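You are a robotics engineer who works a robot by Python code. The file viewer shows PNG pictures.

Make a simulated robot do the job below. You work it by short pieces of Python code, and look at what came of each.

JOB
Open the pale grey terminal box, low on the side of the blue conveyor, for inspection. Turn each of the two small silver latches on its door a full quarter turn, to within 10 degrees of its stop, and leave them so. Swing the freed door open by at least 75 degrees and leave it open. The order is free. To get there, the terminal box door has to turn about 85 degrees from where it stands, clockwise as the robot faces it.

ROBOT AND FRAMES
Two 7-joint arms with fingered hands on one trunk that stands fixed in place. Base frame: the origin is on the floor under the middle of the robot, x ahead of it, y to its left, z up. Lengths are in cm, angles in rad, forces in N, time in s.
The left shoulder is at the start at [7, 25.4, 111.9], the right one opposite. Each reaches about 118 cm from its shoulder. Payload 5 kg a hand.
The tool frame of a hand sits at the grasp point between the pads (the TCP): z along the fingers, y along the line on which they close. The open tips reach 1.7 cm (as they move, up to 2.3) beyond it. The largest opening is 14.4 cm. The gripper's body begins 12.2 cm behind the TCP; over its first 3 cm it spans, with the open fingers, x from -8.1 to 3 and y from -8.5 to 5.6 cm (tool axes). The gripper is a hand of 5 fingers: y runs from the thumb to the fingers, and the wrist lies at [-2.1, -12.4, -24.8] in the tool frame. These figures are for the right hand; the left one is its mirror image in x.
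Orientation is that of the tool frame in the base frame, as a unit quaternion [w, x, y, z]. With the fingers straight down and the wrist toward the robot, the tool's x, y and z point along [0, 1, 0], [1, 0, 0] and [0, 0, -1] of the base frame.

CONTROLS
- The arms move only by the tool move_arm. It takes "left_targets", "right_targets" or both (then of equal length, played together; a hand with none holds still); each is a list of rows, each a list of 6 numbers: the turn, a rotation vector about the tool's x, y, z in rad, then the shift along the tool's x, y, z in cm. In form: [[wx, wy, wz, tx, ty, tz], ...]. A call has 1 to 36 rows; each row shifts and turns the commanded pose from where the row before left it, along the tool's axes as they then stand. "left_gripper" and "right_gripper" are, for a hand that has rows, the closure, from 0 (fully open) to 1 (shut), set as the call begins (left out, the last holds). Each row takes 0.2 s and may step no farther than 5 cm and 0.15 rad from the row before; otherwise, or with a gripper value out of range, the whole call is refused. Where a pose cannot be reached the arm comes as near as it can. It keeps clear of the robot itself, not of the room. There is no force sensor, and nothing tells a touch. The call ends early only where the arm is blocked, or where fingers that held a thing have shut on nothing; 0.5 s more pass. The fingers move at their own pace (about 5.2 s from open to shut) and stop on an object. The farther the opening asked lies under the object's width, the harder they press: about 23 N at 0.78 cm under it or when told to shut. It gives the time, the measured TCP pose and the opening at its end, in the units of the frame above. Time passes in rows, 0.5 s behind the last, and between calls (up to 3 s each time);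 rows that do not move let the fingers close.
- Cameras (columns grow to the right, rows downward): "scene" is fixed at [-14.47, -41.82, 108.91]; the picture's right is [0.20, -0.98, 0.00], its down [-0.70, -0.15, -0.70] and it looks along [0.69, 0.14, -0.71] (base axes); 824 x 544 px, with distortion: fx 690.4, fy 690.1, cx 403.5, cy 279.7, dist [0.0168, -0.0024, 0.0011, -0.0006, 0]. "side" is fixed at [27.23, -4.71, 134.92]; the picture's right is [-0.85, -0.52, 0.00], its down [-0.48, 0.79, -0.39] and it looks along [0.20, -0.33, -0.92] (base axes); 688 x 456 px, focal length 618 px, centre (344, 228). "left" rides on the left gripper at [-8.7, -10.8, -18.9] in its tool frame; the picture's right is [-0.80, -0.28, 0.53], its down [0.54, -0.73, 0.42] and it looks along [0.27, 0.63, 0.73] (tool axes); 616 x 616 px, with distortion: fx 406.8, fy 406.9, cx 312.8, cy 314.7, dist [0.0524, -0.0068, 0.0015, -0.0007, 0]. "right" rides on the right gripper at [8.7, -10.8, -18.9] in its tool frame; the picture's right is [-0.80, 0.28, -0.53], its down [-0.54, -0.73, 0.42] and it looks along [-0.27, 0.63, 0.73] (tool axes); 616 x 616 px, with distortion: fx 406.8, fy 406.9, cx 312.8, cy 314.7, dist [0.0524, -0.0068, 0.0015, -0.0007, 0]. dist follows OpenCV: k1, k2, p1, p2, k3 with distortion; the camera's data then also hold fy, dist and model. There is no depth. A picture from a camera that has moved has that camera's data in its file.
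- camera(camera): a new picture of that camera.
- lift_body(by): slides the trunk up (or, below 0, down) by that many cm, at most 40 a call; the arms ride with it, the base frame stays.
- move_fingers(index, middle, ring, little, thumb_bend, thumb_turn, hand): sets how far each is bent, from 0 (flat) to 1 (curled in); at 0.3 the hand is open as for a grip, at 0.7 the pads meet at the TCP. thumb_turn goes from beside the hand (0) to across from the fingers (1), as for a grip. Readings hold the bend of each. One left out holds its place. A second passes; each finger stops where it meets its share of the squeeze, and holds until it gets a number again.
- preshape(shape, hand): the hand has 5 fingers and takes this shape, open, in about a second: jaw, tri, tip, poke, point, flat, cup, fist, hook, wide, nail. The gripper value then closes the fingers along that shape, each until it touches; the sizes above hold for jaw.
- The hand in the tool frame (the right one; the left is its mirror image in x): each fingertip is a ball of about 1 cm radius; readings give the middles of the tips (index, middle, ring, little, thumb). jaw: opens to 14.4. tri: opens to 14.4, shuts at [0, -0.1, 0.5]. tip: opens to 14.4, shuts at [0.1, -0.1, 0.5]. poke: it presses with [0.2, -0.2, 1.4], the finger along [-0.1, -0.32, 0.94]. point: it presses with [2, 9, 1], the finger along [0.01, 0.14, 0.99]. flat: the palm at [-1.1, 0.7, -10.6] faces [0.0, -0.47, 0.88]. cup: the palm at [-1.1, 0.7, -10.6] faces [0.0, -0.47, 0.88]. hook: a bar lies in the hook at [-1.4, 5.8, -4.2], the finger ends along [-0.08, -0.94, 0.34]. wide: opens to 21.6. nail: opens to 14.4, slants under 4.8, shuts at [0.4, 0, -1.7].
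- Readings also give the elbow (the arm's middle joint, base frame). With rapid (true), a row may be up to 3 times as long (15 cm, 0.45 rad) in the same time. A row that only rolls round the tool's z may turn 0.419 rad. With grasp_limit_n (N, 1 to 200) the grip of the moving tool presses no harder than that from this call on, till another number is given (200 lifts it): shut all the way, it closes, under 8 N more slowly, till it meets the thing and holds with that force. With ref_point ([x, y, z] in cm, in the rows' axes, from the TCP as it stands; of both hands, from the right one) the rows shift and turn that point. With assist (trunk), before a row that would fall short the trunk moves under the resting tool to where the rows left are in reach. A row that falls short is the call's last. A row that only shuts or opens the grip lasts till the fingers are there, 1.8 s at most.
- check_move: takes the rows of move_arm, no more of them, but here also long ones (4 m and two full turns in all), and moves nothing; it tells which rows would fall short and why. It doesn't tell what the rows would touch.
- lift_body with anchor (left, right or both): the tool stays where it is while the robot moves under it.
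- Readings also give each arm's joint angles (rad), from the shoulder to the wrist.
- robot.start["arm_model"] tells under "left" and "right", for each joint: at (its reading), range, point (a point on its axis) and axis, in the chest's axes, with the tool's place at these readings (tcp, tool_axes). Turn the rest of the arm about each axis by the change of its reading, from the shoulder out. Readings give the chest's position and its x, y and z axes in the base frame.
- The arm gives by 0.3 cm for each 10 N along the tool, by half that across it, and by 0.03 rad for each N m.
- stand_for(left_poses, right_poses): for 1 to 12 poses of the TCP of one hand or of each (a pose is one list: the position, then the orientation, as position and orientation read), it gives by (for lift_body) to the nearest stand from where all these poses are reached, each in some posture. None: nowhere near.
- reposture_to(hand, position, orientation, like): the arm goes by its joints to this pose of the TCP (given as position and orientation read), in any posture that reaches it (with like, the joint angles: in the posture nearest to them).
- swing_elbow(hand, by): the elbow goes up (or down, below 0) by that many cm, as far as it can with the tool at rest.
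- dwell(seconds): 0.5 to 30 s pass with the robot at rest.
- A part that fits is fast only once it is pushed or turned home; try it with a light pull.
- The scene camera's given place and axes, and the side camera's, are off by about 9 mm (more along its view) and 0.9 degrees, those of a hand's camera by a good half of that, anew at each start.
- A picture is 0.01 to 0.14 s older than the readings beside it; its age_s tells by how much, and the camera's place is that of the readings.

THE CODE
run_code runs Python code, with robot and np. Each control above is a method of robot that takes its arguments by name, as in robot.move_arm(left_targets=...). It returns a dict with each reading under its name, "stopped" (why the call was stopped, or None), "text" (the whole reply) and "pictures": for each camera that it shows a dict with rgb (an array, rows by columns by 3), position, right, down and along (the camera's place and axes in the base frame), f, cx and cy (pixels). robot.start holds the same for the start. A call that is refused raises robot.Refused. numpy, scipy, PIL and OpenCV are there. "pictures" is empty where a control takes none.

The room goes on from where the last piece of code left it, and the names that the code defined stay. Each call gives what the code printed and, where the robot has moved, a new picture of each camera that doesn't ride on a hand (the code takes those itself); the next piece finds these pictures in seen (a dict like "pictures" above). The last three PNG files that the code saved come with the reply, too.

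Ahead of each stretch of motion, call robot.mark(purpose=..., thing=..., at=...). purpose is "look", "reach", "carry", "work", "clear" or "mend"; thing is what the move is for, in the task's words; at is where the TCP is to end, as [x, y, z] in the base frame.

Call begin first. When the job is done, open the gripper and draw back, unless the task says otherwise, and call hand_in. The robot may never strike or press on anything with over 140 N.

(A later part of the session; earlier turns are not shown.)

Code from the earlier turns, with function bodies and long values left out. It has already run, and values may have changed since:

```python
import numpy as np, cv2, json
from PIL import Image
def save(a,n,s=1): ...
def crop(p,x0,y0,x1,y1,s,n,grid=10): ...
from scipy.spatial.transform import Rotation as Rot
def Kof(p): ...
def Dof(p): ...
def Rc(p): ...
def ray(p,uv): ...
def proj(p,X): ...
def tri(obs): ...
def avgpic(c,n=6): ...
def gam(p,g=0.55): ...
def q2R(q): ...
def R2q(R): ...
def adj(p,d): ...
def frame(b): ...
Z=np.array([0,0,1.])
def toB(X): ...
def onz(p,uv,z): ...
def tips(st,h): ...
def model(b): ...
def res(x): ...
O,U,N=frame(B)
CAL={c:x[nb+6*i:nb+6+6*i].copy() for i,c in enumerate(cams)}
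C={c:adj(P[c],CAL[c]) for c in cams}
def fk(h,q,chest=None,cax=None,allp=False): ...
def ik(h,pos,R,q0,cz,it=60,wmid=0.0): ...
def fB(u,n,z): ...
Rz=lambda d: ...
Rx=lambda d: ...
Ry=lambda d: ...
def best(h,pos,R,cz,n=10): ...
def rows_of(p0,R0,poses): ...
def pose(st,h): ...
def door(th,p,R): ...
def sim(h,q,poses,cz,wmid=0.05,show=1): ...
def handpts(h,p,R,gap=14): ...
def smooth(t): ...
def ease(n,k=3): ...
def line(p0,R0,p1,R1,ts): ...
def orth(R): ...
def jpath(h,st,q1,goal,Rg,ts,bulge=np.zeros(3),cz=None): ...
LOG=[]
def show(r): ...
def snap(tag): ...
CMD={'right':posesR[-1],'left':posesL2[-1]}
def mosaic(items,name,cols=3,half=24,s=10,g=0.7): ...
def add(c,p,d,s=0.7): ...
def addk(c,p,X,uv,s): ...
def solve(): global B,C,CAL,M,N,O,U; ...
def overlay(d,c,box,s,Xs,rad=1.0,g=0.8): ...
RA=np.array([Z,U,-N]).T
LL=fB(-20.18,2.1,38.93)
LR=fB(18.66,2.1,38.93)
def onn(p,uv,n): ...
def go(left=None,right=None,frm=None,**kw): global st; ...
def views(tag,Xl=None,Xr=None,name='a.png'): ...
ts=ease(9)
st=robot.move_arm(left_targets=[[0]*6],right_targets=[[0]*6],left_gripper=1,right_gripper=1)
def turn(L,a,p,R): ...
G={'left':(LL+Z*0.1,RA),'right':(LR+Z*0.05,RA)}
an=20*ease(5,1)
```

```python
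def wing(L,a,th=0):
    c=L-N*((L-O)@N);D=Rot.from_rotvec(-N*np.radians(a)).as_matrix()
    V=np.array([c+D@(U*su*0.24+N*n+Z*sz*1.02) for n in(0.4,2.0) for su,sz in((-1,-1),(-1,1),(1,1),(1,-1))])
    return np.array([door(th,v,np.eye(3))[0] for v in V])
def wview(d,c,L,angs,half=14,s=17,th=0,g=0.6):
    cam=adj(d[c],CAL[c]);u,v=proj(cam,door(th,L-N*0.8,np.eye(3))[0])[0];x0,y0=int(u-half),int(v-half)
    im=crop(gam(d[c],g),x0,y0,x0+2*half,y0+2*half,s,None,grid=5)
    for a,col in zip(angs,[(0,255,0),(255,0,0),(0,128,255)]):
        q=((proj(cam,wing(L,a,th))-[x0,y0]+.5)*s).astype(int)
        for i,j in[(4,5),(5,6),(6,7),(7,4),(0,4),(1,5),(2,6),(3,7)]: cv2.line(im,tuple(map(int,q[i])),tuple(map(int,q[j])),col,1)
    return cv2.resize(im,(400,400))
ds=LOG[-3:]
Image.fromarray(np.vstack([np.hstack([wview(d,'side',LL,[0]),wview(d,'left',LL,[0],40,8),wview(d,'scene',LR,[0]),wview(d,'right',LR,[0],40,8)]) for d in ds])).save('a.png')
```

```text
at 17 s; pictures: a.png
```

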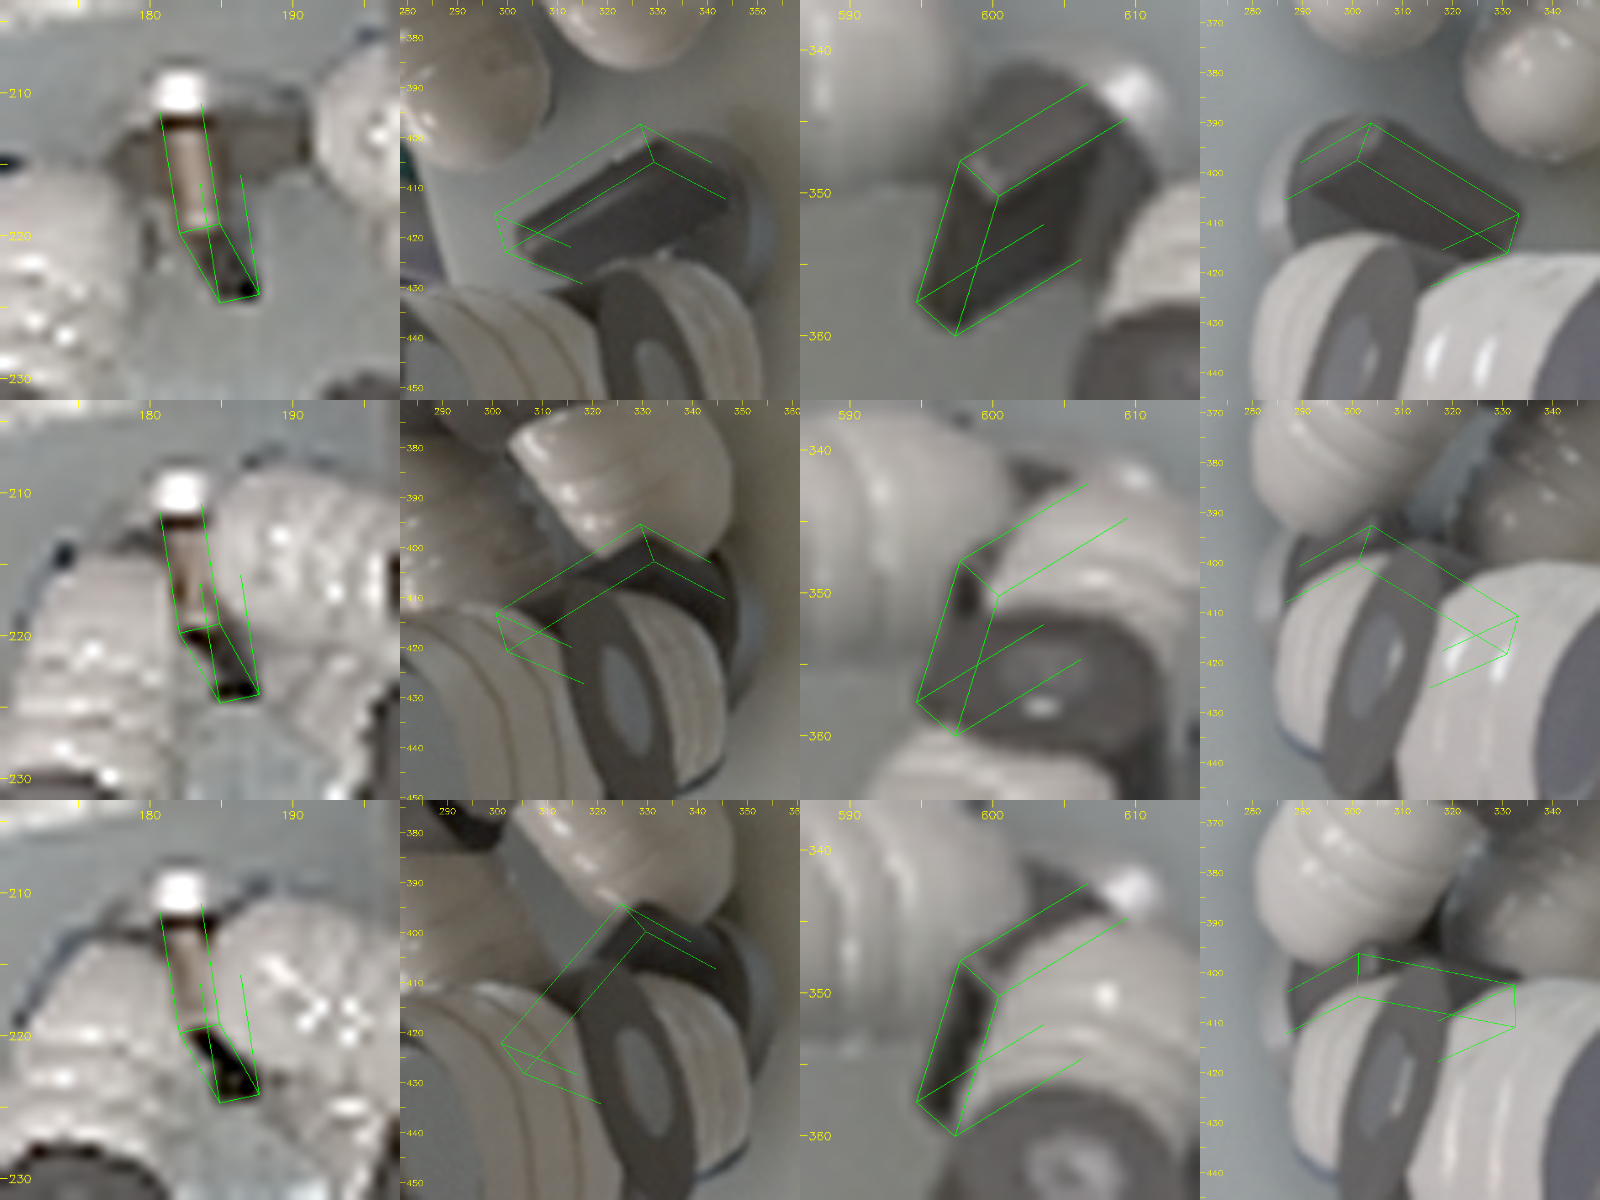

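```python
dp=LOG[-2];pl,Rl=pose(dp['st'],'left')
X,e=tri([(C['side'],(218.7,231.3)),(C['scene'],(421.3,214.3))]);print('midPIP',(X-LL)@RA,e)
o,dd=ray(C['scene'],(432.5,198));X=o+dd*(LL[2]+2.7-o[2])/dd[2];print('midDIP',(X-LL)@RA)
an=[0,-20,-40,-60,-80,-90,-100,-110,-120]
print(robot.check_move(left_targets=rows_of(*pose(st,'left'),[turn(LL,a,*G['left']) for a in an]),right_targets=rows_of(*pose(st,'right'),[turn(LR,a,*G['right']) for a in an]))['text'])
print(robot.check_move(right_targets=rows_of(*pose(st,'right'),[turn(LR,a,*G['right']) for a in (-40,-90)]+[door(t,*turn(LR,-90,*G['right'])) for t in(5,10,15,20,25)]))['text'])
print(robot.check_move(left_targets=rows_of(*pose(st,'left'),[turn(LL,a,*G['left']) for a in (-40,-90)]+[door(t,*turn(LL,-90,*G['left'])) for t in(5,10,15,20,25)]))['text'])
```

```text
midPIP [ 2.4   5.49 -4.23] [0.16, 0.16]
midDIP [ 2.7   3.57 -0.95]
every row is in reach
left fingertips at the last pose, as now bent (base frame): [[71.5, -28.7, 40.4], [72.5, -27.1, 38.6], [66.8, -19.3, 36.6], [67.3, -17.8, 35.6], [71.1, -28.9, 37.8]]
right fingertips at the last pose, as now bent (base frame): [[45.3, -54.7, 39.0], [44.1, -56.0, 40.9], [35.0, -51.2, 40.2], [33.5, -51.7, 40.9], [43.7, -56.1, 38.0]]
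every row is in reach
right fingertips at the last pose, as now bent (base frame): [[37.1, -46.8, 36.1], [35.2, -48.3, 36.8], [27.8, -44.3, 30.8], [26.3, -45.0, 30.3], [36.6, -48.2, 34.3]]
left hand would fall short: row 4, 5, 6, 7 (row 4: the arm would meet the robot's body; short by 2.3 cm and 0.087 rad; no clear posture reaches the last pose from here; it does with the tool turned by [0.367, 0.367, 0.0] rad about the base axes; with assist the robot looks for a place from which the rows are in reach)
left fingertips at the last pose, as now bent (base frame): [[62.8, -20.8, 36.6], [64.5, -19.0, 35.8], [60.4, -11.6, 30.9], [61.2, -10.0, 30.4], [64.1, -20.9, 34.3]]
at 17 s; pictures: scene, side
```

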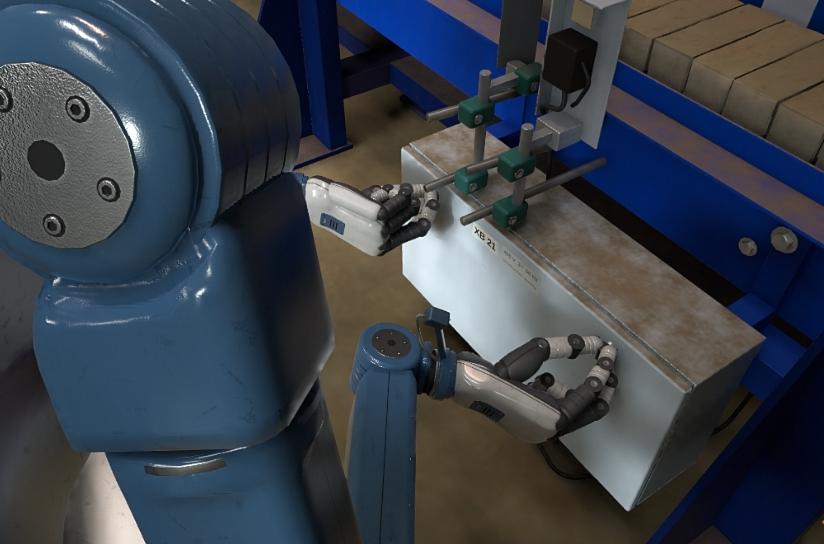

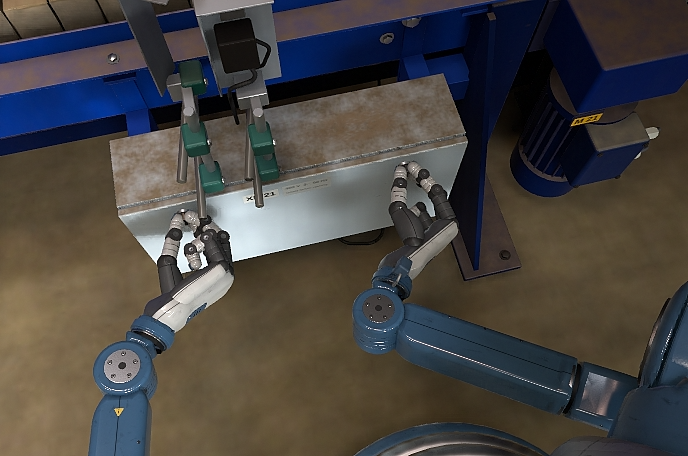

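```python
robot.mark(purpose='work',thing='turn the two latches a quarter turn',at=[float(v) for v in LR])
ts=ease(8,1)
go(left=[turn(LL,20-35*t,*G['left']) for t in ts],right=[turn(LR,20-40*t,*G['right']) for t in ts])
d=snap('turn-20')
def wv(d,al,ar,name='a.png',th=0):
    Image.fromarray(np.vstack([np.hstack([wview(d,'side',L,a,th=th),wview(d,'scene',L,a,th=th),wview(d,h,L,a,40,8,th=th)]) for h,L,a in(('left',LL,al),('right',LR,ar))])).save(name)
wv(d,[0,-15],[0,-20])
```

```text
t 18.5 stopped None chest [0.39, -0.1, 92.77]
left box [-20.23   2.22  39.03] rot vs RA [ -0.29  -0.15 -14.31] gap 0.1 q [0.464, 0.024, -0.84, 1.0, -0.752, 0.833, -0.291] elb [30.11, 24.22, 52.08]
   tips [[-1.15, 0.55, 0.32], [1.24, 0.86, 0.46], [3.6, -0.56, -9.28], [5.3, -0.79, -9.96], [0.2, -1.35, 0.34]] [0.71, 0.7, 1.0, 1.0, 0.69, 1.0]
right box [18.68  2.09 38.9 ] rot vs RA [ -0.2    0.09 -19.8 ] gap 0.36 q [-0.346, 0.312, -0.218, 1.663, 1.618, 1.712, 0.017] elb [-4.98, -39.29, 49.37]
   tips [[1.24, 0.69, 0.46], [-1.4, 1.14, 0.53], [-3.59, -0.66, -9.33], [-5.26, -0.78, -10.03], [0.03, -1.24, 0.39]] [0.71, 0.69, 1.0, 1.0, 0.68, 1.0]
at 18 s; pictures: scene, side, a.png
```

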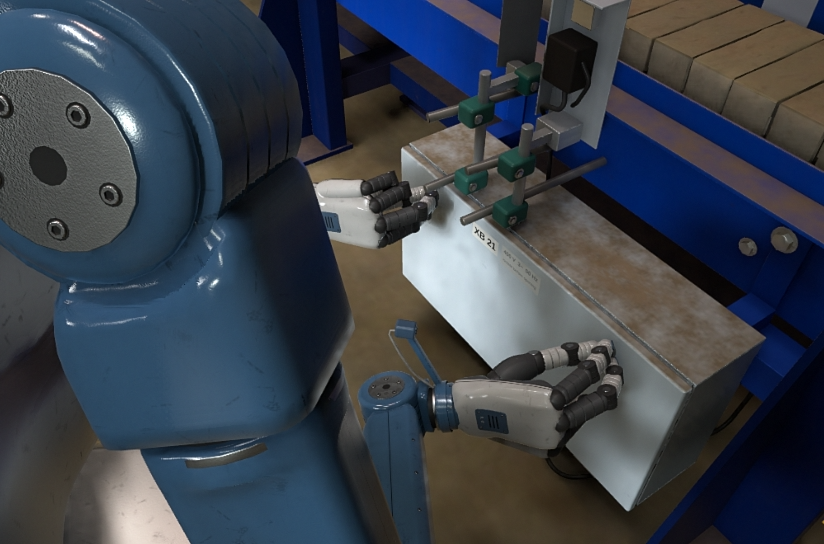

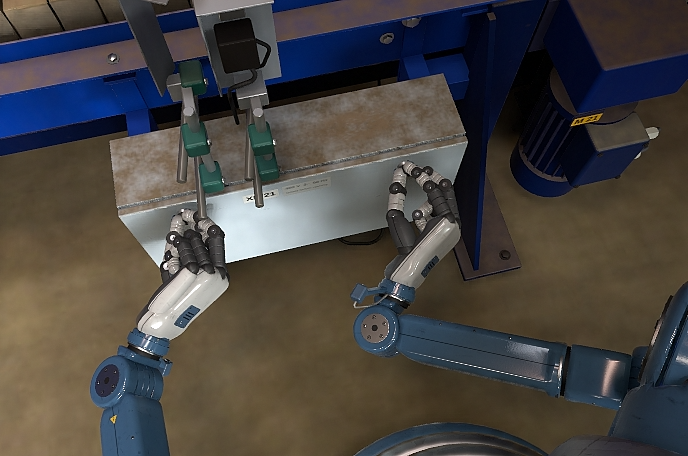

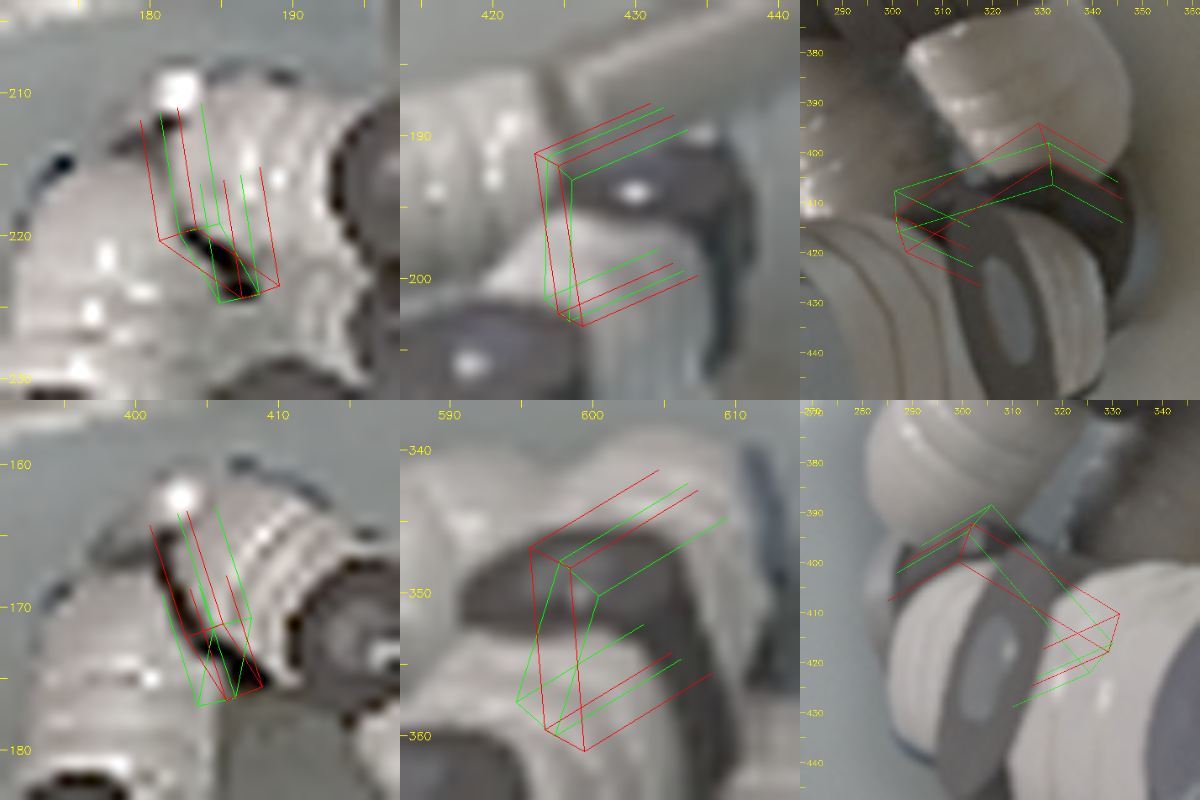

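```python
d=LOG[-1]
for c in('left','side'): d[c]=avgpic(c,6)
def enh(p,box,s,lo,hi):
    q=dict(p);q['rgb']=(np.clip((p['rgb'].astype(float)-lo)/(hi-lo),0,1)**0.7*255).astype(np.uint8);return crop(q,*box,s,None,grid=5)
Image.fromarray(np.vstack([np.hstack([enh(e['left'],(290,380,360,450),6,5,70) for e in LOG[-4:]]),np.hstack([enh(e['side'],(170,204,198,232),15,0,255) for e in LOG[-4:]])])).save('a.png')
```

```text
at 18 s; pictures: a.png
```

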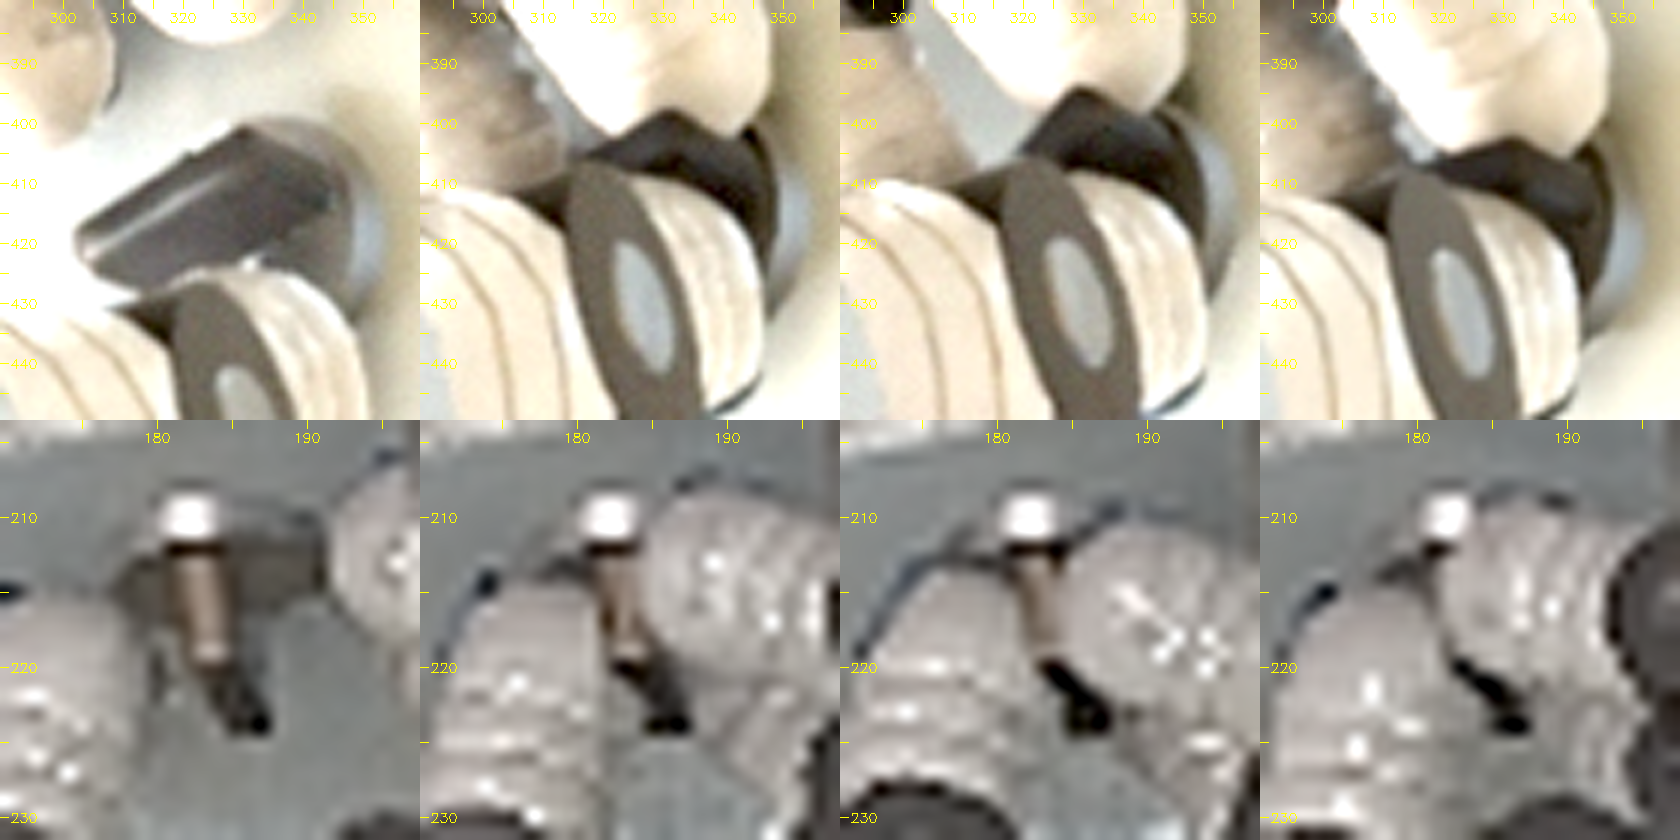

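```python
robot.mark(purpose='work',thing='turn the right latch a quarter turn',at=[float(v) for v in LR])
go(right=[turn(LR,-20-73*t,*G['right']) for t in ease(13,2)])
d=snap('right-93')
wv(d,[0],[-90,-80])
```

```text
t 21.5 stopped None chest [0.32, -0.19, 92.61]
left box [-20.25   2.21  39.01] rot vs RA [ -0.4   -0.34 -14.48] gap 0.07 q [0.466, 0.026, -0.841, 1.005, -0.752, 0.829, -0.281] elb [30.05, 24.27, 52.03]
   tips [[-1.07, 0.56, 0.53], [1.45, 0.93, 0.36], [3.6, -0.56, -9.28], [5.3, -0.79, -9.96], [0.2, -1.35, 0.34]] [0.71, 0.7, 1.0, 1.0, 0.69, 1.0]
right box [18.63  2.11 39.14] rot vs RA [ -0.44   0.24 -92.98] gap 0.37 q [-0.461, 0.501, -0.264, 1.534, 1.107, 1.569, -0.833] elb [-8.37, -46.75, 54.26]
   tips [[1.18, 0.75, 0.6], [-1.37, 0.91, 0.43], [-3.59, -0.66, -9.33], [-5.26, -0.78, -10.03], [0.21, -1.29, 0.34]] [0.7, 0.7, 1.0, 1.0, 0.68, 1.0]
at 22 s; pictures: scene, side, a.png
```

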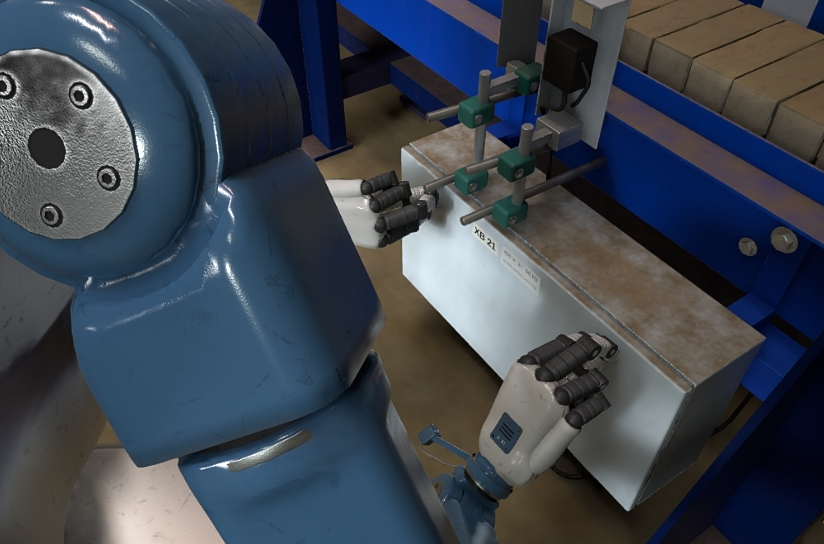

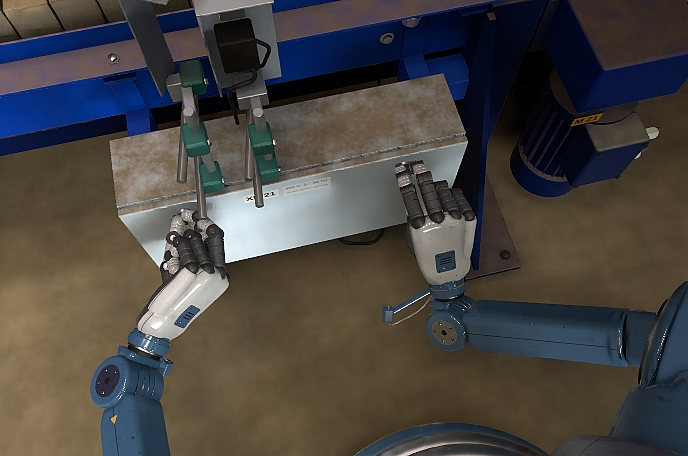

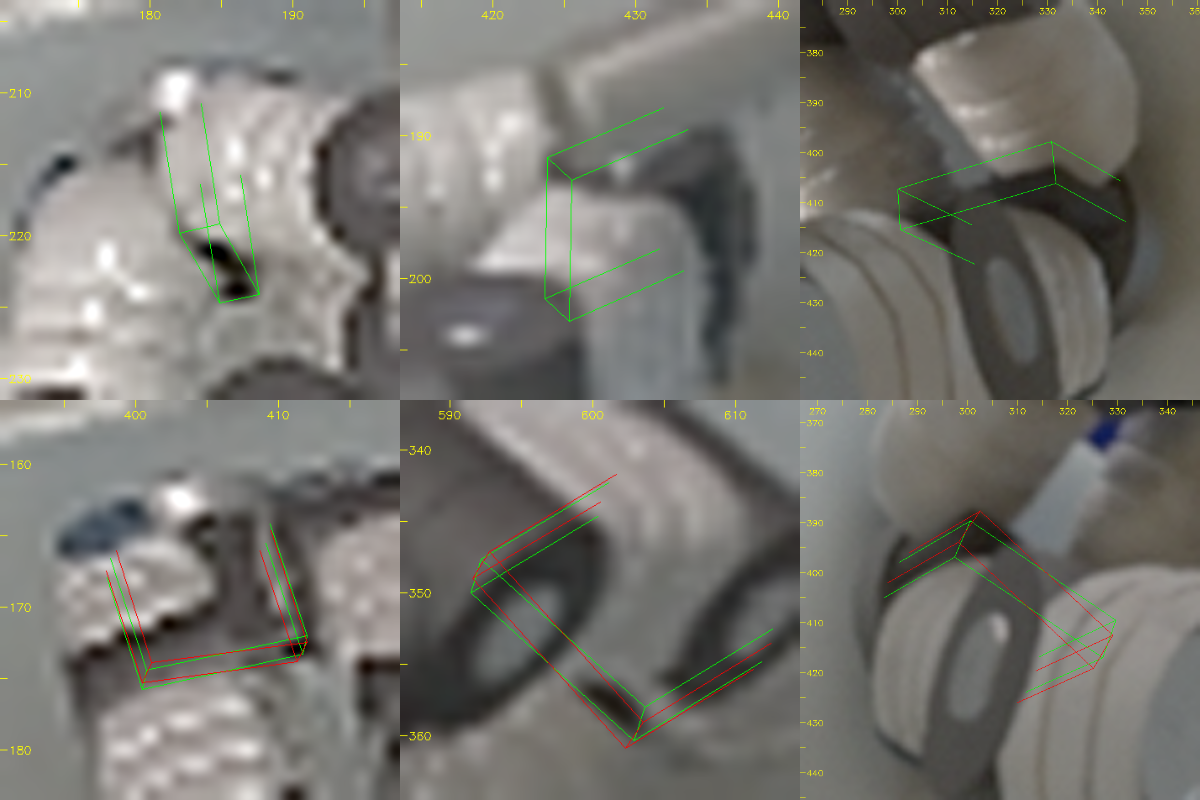

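```python
d=LOG[-1]
for c in('left','side','right','scene'): d[c]=avgpic(c,5)
Image.fromarray(np.vstack([np.hstack([enh(e['right'],(275,370,345,440),6,10,130) for e in (LOG[-5],LOG[-4],LOG[-2],LOG[-1])]),np.hstack([enh(d['side'],(390,156,418,184),15,0,200),enh(d['scene'],(586,338,614,366),15,0,150),cv2.resize(wview(d,'left',LR,[],20,12),(420,420)),cv2.resize(wview(d,'left',LR,[-90,-75],20,12),(420,420))])])).save('a.png')
save(d['left']['rgb'],'left.png',1.5)
```

```text
at 22 s; pictures: a.png, left.png
```

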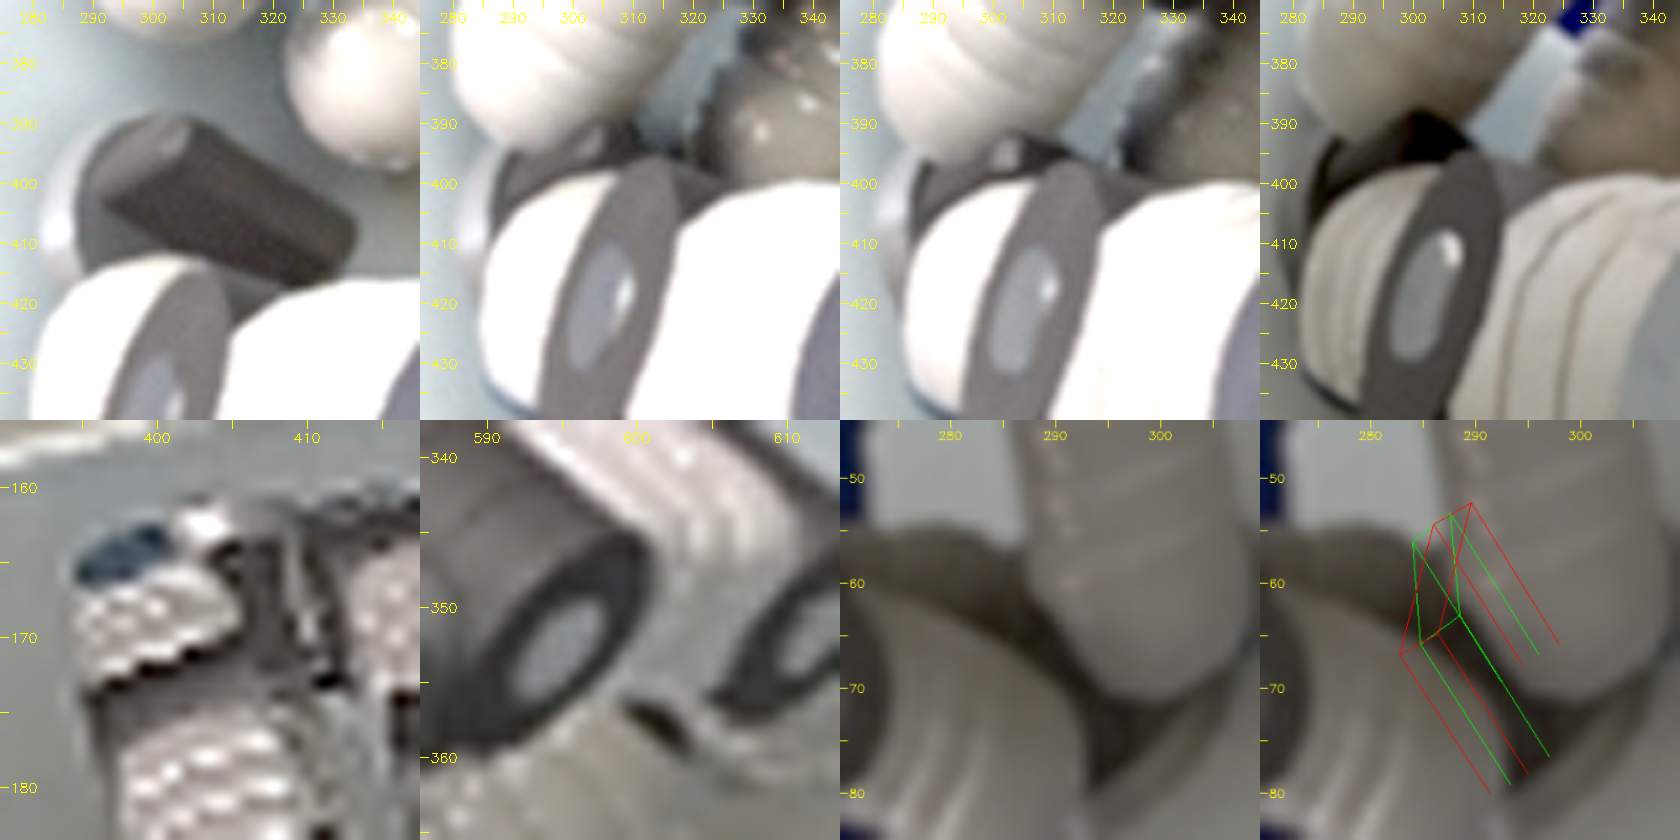

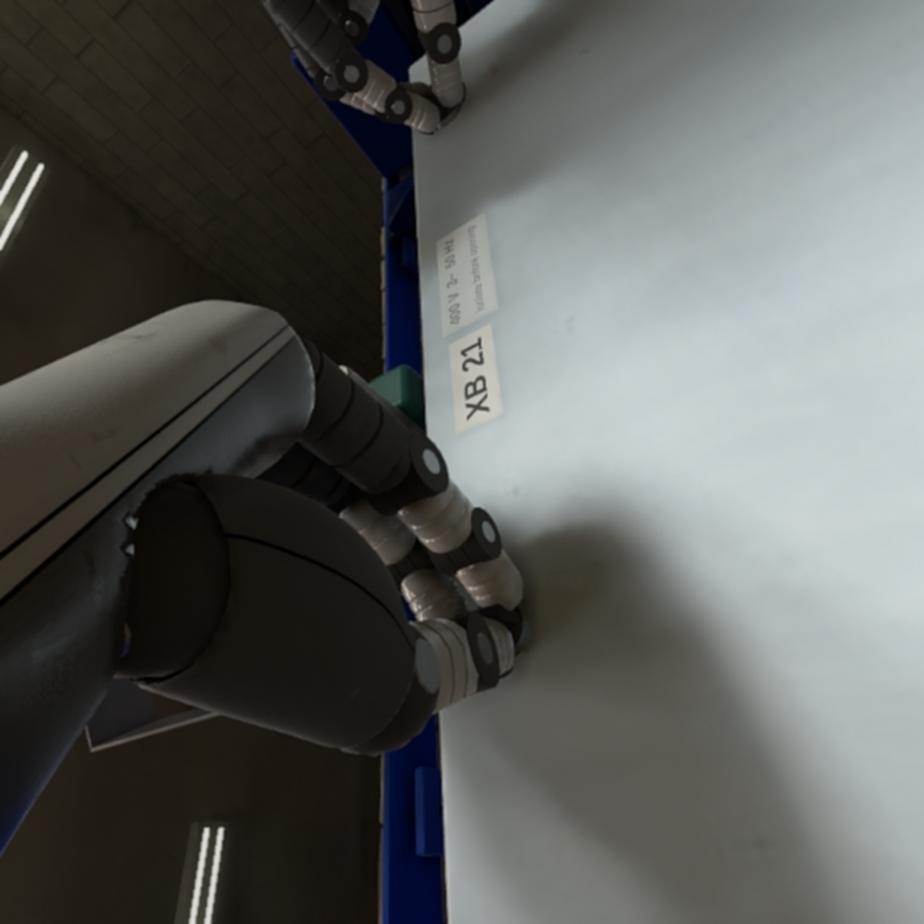

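```python
robot.mark(purpose='work',thing='turn the right latch to its stop',at=[float(v) for v in LR])
go(right=[turn(LR,a,*G['right']) for a in(-97,-101,-103)])
robot.mark(purpose='mend',thing='grip on the left latch',at=[float(v) for v in LL-Z*0.55])
G['left']=(LL-Z*0.55+U*0.1-N*0.05,RA@Rx(-5))
print((G['left'][1]@[2.1,-12.4,-24.8])@np.array([U,N,Z]).T)
pg=turn(LL,-6,*G['left'])
print(robot.check_move(left_targets=rows_of(*pose(st,'left'),[turn(LL,a,*G['left']) for a in(-6,-30,-60,-80,-90,-100,-110)]))['text'])
d=snap('right-103')
for c in('side','right','scene','left'): d[c]=avgpic(c,4)
Image.fromarray(np.vstack([np.hstack([enh(e['right'],(275,370,345,440),6,10,130),enh(e['side'],(390,156,418,184),15,0,200),enh(e['scene'],(586,338,614,366),15,0,150),enh(e['left'],(270,45,312,87),10,0,90)]) for e in LOG[-2:]])).save('a.png')
```

```text
t 22.4 stopped None chest [0.3, -0.17, 92.6]
left box [-20.26   2.23  39.02] rot vs RA [ -0.4   -0.34 -14.48] gap 0.06 q [0.466, 0.026, -0.841, 1.004, -0.752, 0.829, -0.283] elb [30.05, 24.27, 52.03]
   tips [[-1.07, 0.56, 0.53], [1.33, 0.92, 0.55], [3.6, -0.56, -9.28], [5.3, -0.79, -9.96], [0.2, -1.35, 0.34]] [0.71, 0.7, 1.0, 1.0, 0.69, 1.0]
right box [18.52  2.01 38.97] rot vs RA [   0.24    0.3  -102.84] gap 0.37 q [-0.494, 0.548, -0.272, 1.56, 1.084, 1.51, -0.96] elb [-9.23, -49.03, 55.51]
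   tips [[1.24, 0.94, 0.59], [-1.23, 0.66, 0.17], [-3.59, -0.66, -9.33], [-5.26, -0.78, -10.03], [0.27, -1.2, 0.29]] [0.68, 0.71, 1.0, 1.0, 0.68, 1.0]
[-14.51  23.62   2.1 ]
left hand would fall short: row 4, 5, 6, 7 (row 4: the arm is stretched; short by 0.1 cm and 0.244 rad; no clear posture reaches the last pose from here; it does with the tool turned by [0.349, 0.349, -0.175] rad about the base axes; with assist the robot looks for a place from which the rows are in reach)
left fingertips at the last pose, as now bent (base frame): [[70.9, -29.3, 40.2], [72.5, -27.6, 39.7], [66.6, -19.9, 36.7], [67.2, -18.4, 35.8], [71.3, -29.0, 38.0]]
at 22 s; pictures: scene, side, a.png
```

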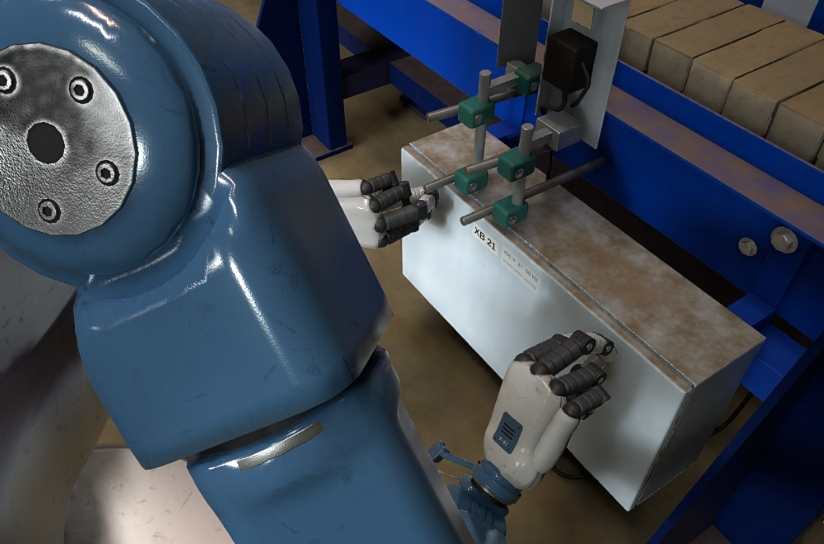

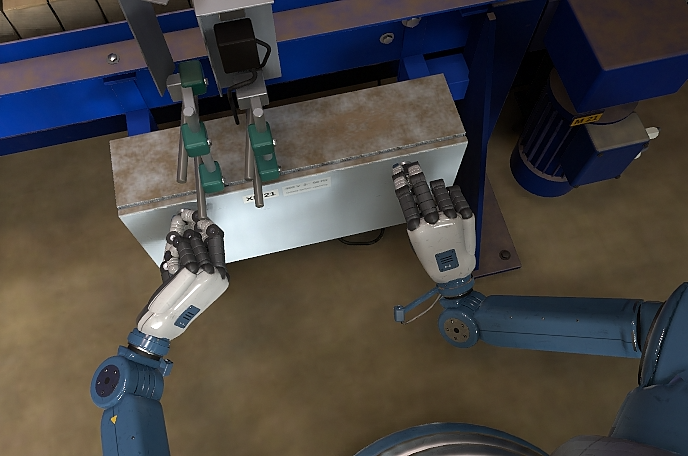

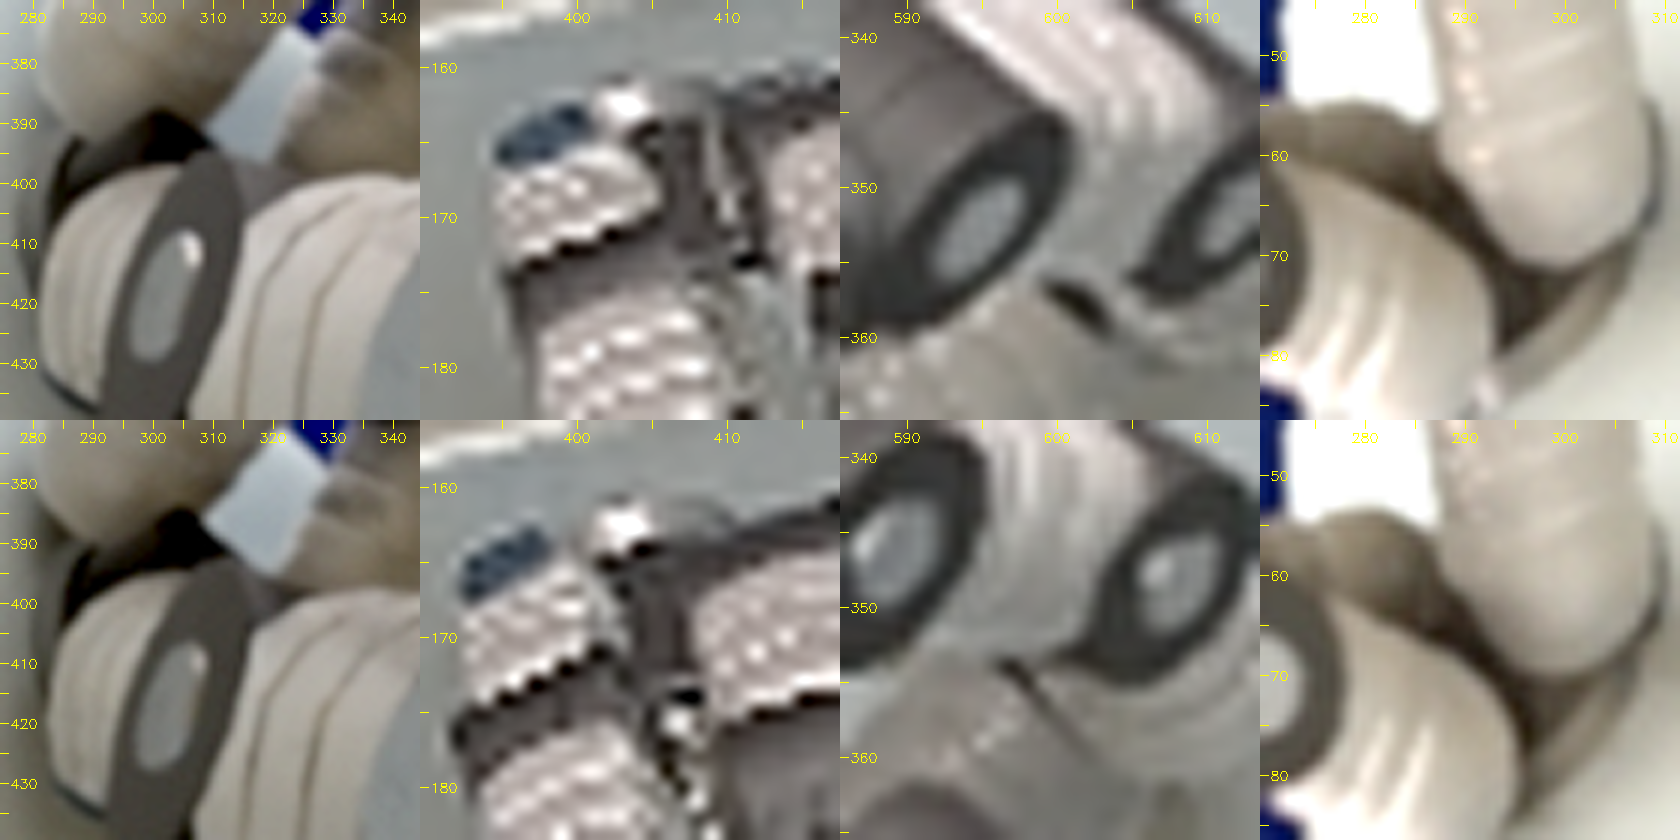

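```python
G['left']=(LL-Z*0.5+U*0.05-N*0.1,RA)
def lp(a):
    tilt=-5*np.clip((-a-8)/15,0,1)*np.clip((75+a)/15,0,1)
    return turn(LL,a,G['left'][0],RA@Rx(tilt))
print(robot.check_move(left_targets=rows_of(*pose(st,'left'),[lp(a) for a in range(-6,-115,-6)]))['text'])
robot.mark(purpose='mend',thing='grip on the left latch',at=[float(v) for v in G['left'][0]])
pl,Rl=pose(st,'left')
go(left=line(pl,Rl,*lp(-6),[0.02,0.1,0.4,0.75,1]),left_gripper=0.9)
d=views('reopen',name='b.png');wv(d,[0],[-90])
```

```text
every row is in reach
left fingertips at the last pose, as now bent (base frame): [[71.0, -29.3, 40.2], [72.6, -27.6, 39.5], [66.7, -19.7, 37.2], [67.2, -18.2, 36.3], [71.2, -28.9, 37.9]]
t 23.9 stopped None chest [0.29, -0.16, 92.6]
left box [-19.82   2.05  38.42] rot vs RA [ 0.46 -0.27 -6.34] gap 1.68 q [0.475, 0.045, -0.883, 1.051, -0.826, 0.749, -0.314] elb [30.41, 24.65, 51.91]
   tips [[-1.23, 1.6, 0.49], [1.18, 1.72, 0.55], [3.45, -0.94, -7.97], [5.22, -1.22, -8.91], [-0.14, -2.07, 0.5]] [0.66, 0.66, 0.96, 0.97, 0.65, 1.0]
right box [18.5   2.   38.93] rot vs RA [   0.41    0.3  -102.89] gap 0.41 q [-0.494, 0.55, -0.272, 1.559, 1.084, 1.508, -0.96] elb [-9.23, -49.03, 55.51]
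   tips [[1.32, 1.12, 0.62], [-1.35, 0.62, 0.3], [-3.59, -0.66, -9.33], [-5.26, -0.78, -10.03], [0.27, -1.2, 0.29]] [0.68, 0.71, 1.0, 1.0, 0.68, 1.0]
at 24 s; pictures: scene, side, b.png, a.png
```

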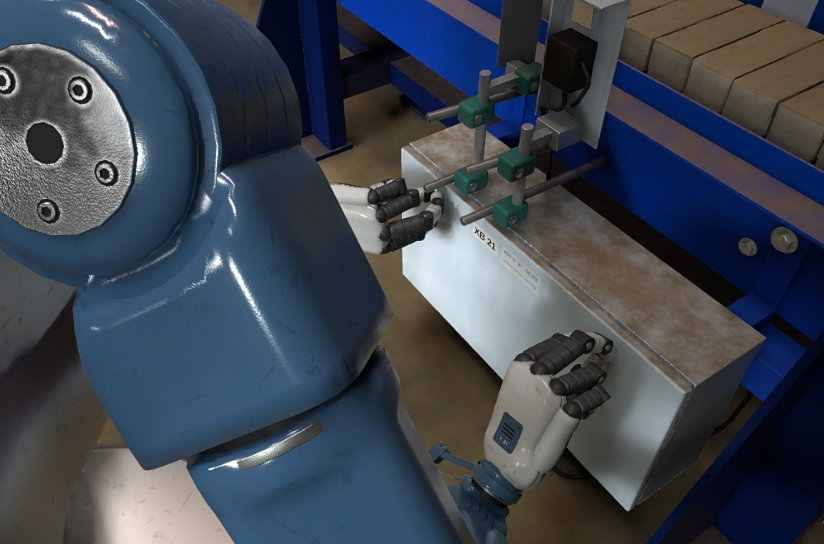

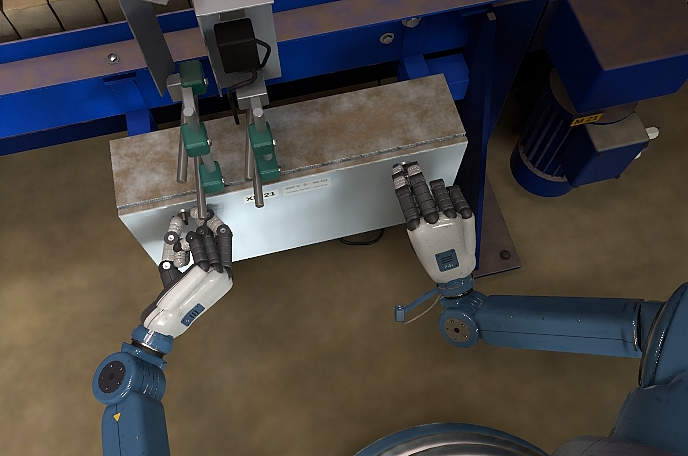

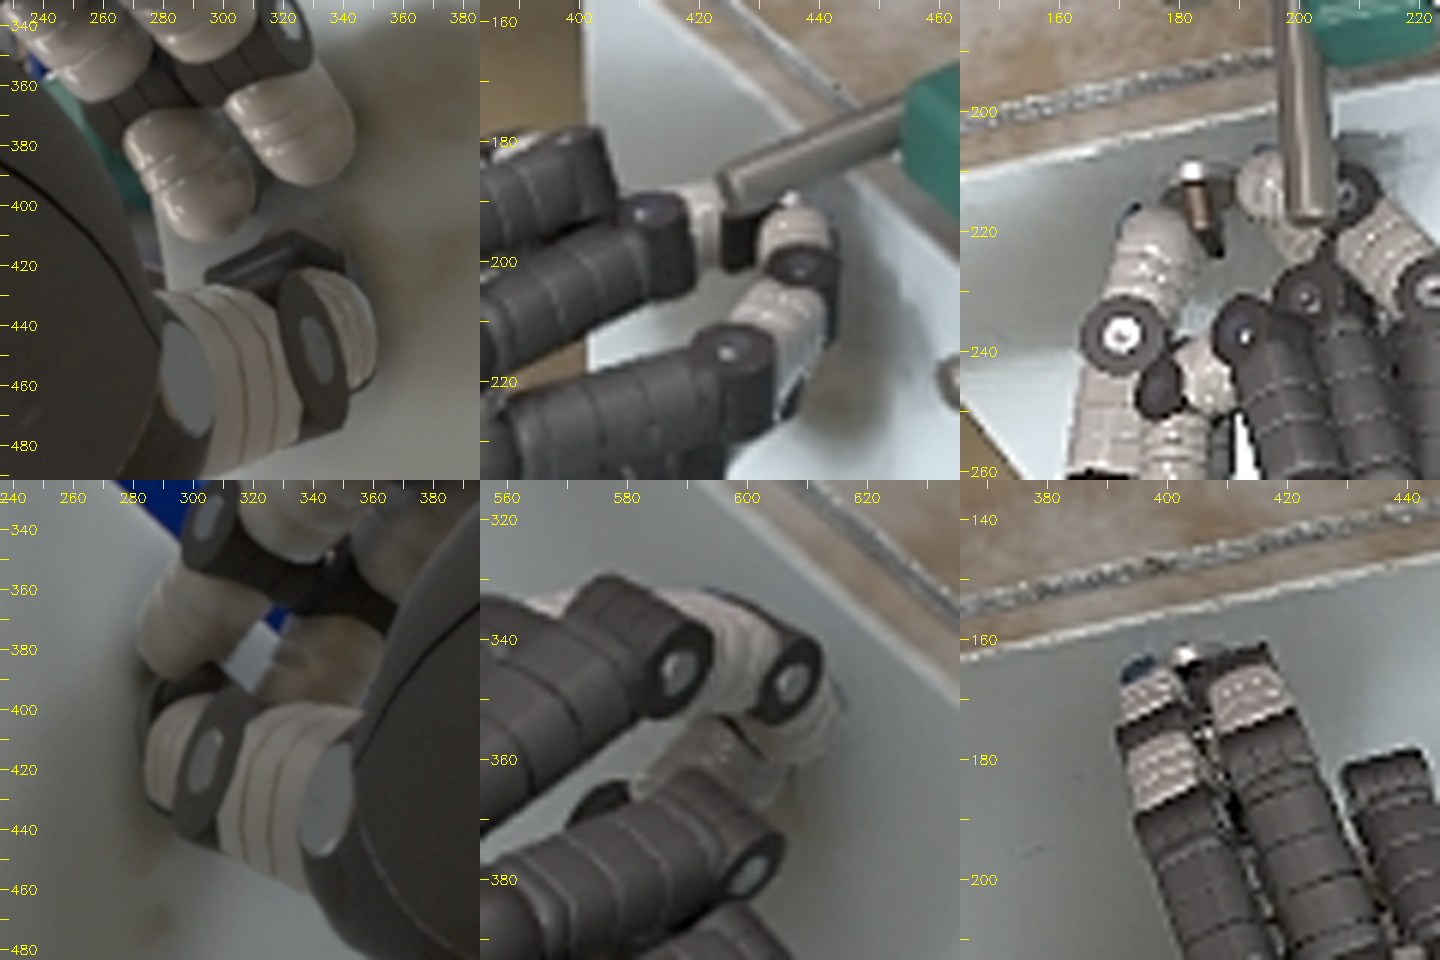

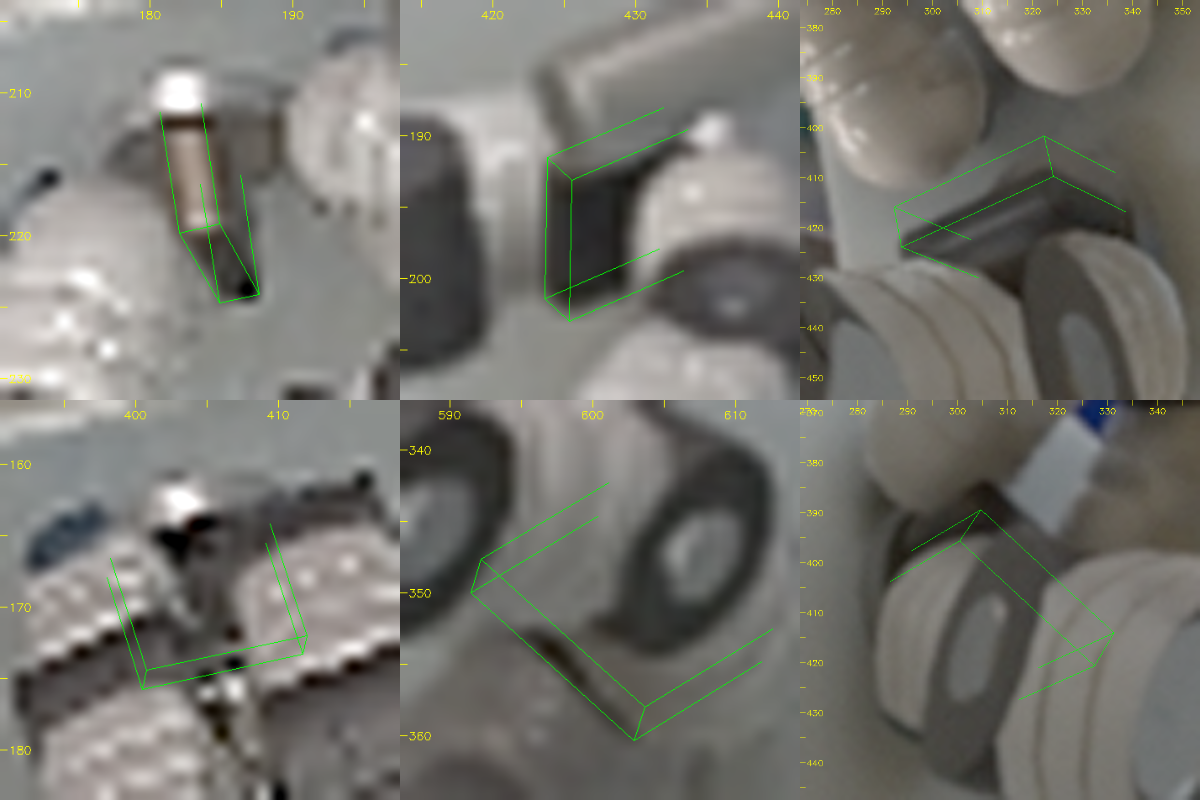

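```python
LL2=LL-U*0.15
G['left']=(LL2-Z*0.5-N*0.1,RA)
def lp(a):
    tilt=-5*np.clip((-a-8)/15,0,1)*np.clip((75+a)/15,0,1)
    return turn(LL2,a,G['left'][0],RA@Rx(tilt))
robot.mark(purpose='mend',thing='grip on the left latch',at=[float(v) for v in G['left'][0]])
go(left=line(*pose(st,'left'),*lp(-6),[0.7,1,1,1]),left_gripper=1)
d=snap('repinch');wv(d,[0,-20],[-90])
```

```text
t 25.2 stopped None chest [0.31, -0.16, 92.6]
left box [-20.35   2.    38.33] rot vs RA [-0.24 -0.02 -5.89] gap 0.27 q [0.483, 0.047, -0.881, 1.035, -0.826, 0.77, -0.323] elb [30.86, 24.71, 52.16]
   tips [[-1.2, 0.56, 0.45], [1.21, 1.51, 0.51], [3.53, -0.93, -8.3], [5.04, -1.09, -9.23], [-0.01, -1.32, 0.42]] [0.71, 0.67, 0.97, 0.98, 0.69, 1.0]
right box [18.41  2.05 38.93] rot vs RA [   0.5     0.34 -102.96] gap 0.31 q [-0.494, 0.55, -0.272, 1.56, 1.084, 1.506, -0.96] elb [-9.23, -49.03, 55.51]
   tips [[1.38, 0.99, 0.66], [-1.35, 0.62, 0.3], [-3.59, -0.66, -9.33], [-5.26, -0.78, -10.03], [0.05, -1.22, 0.3]] [0.69, 0.71, 1.0, 1.0, 0.68, 1.0]
at 25 s; pictures: scene, side, a.png
```

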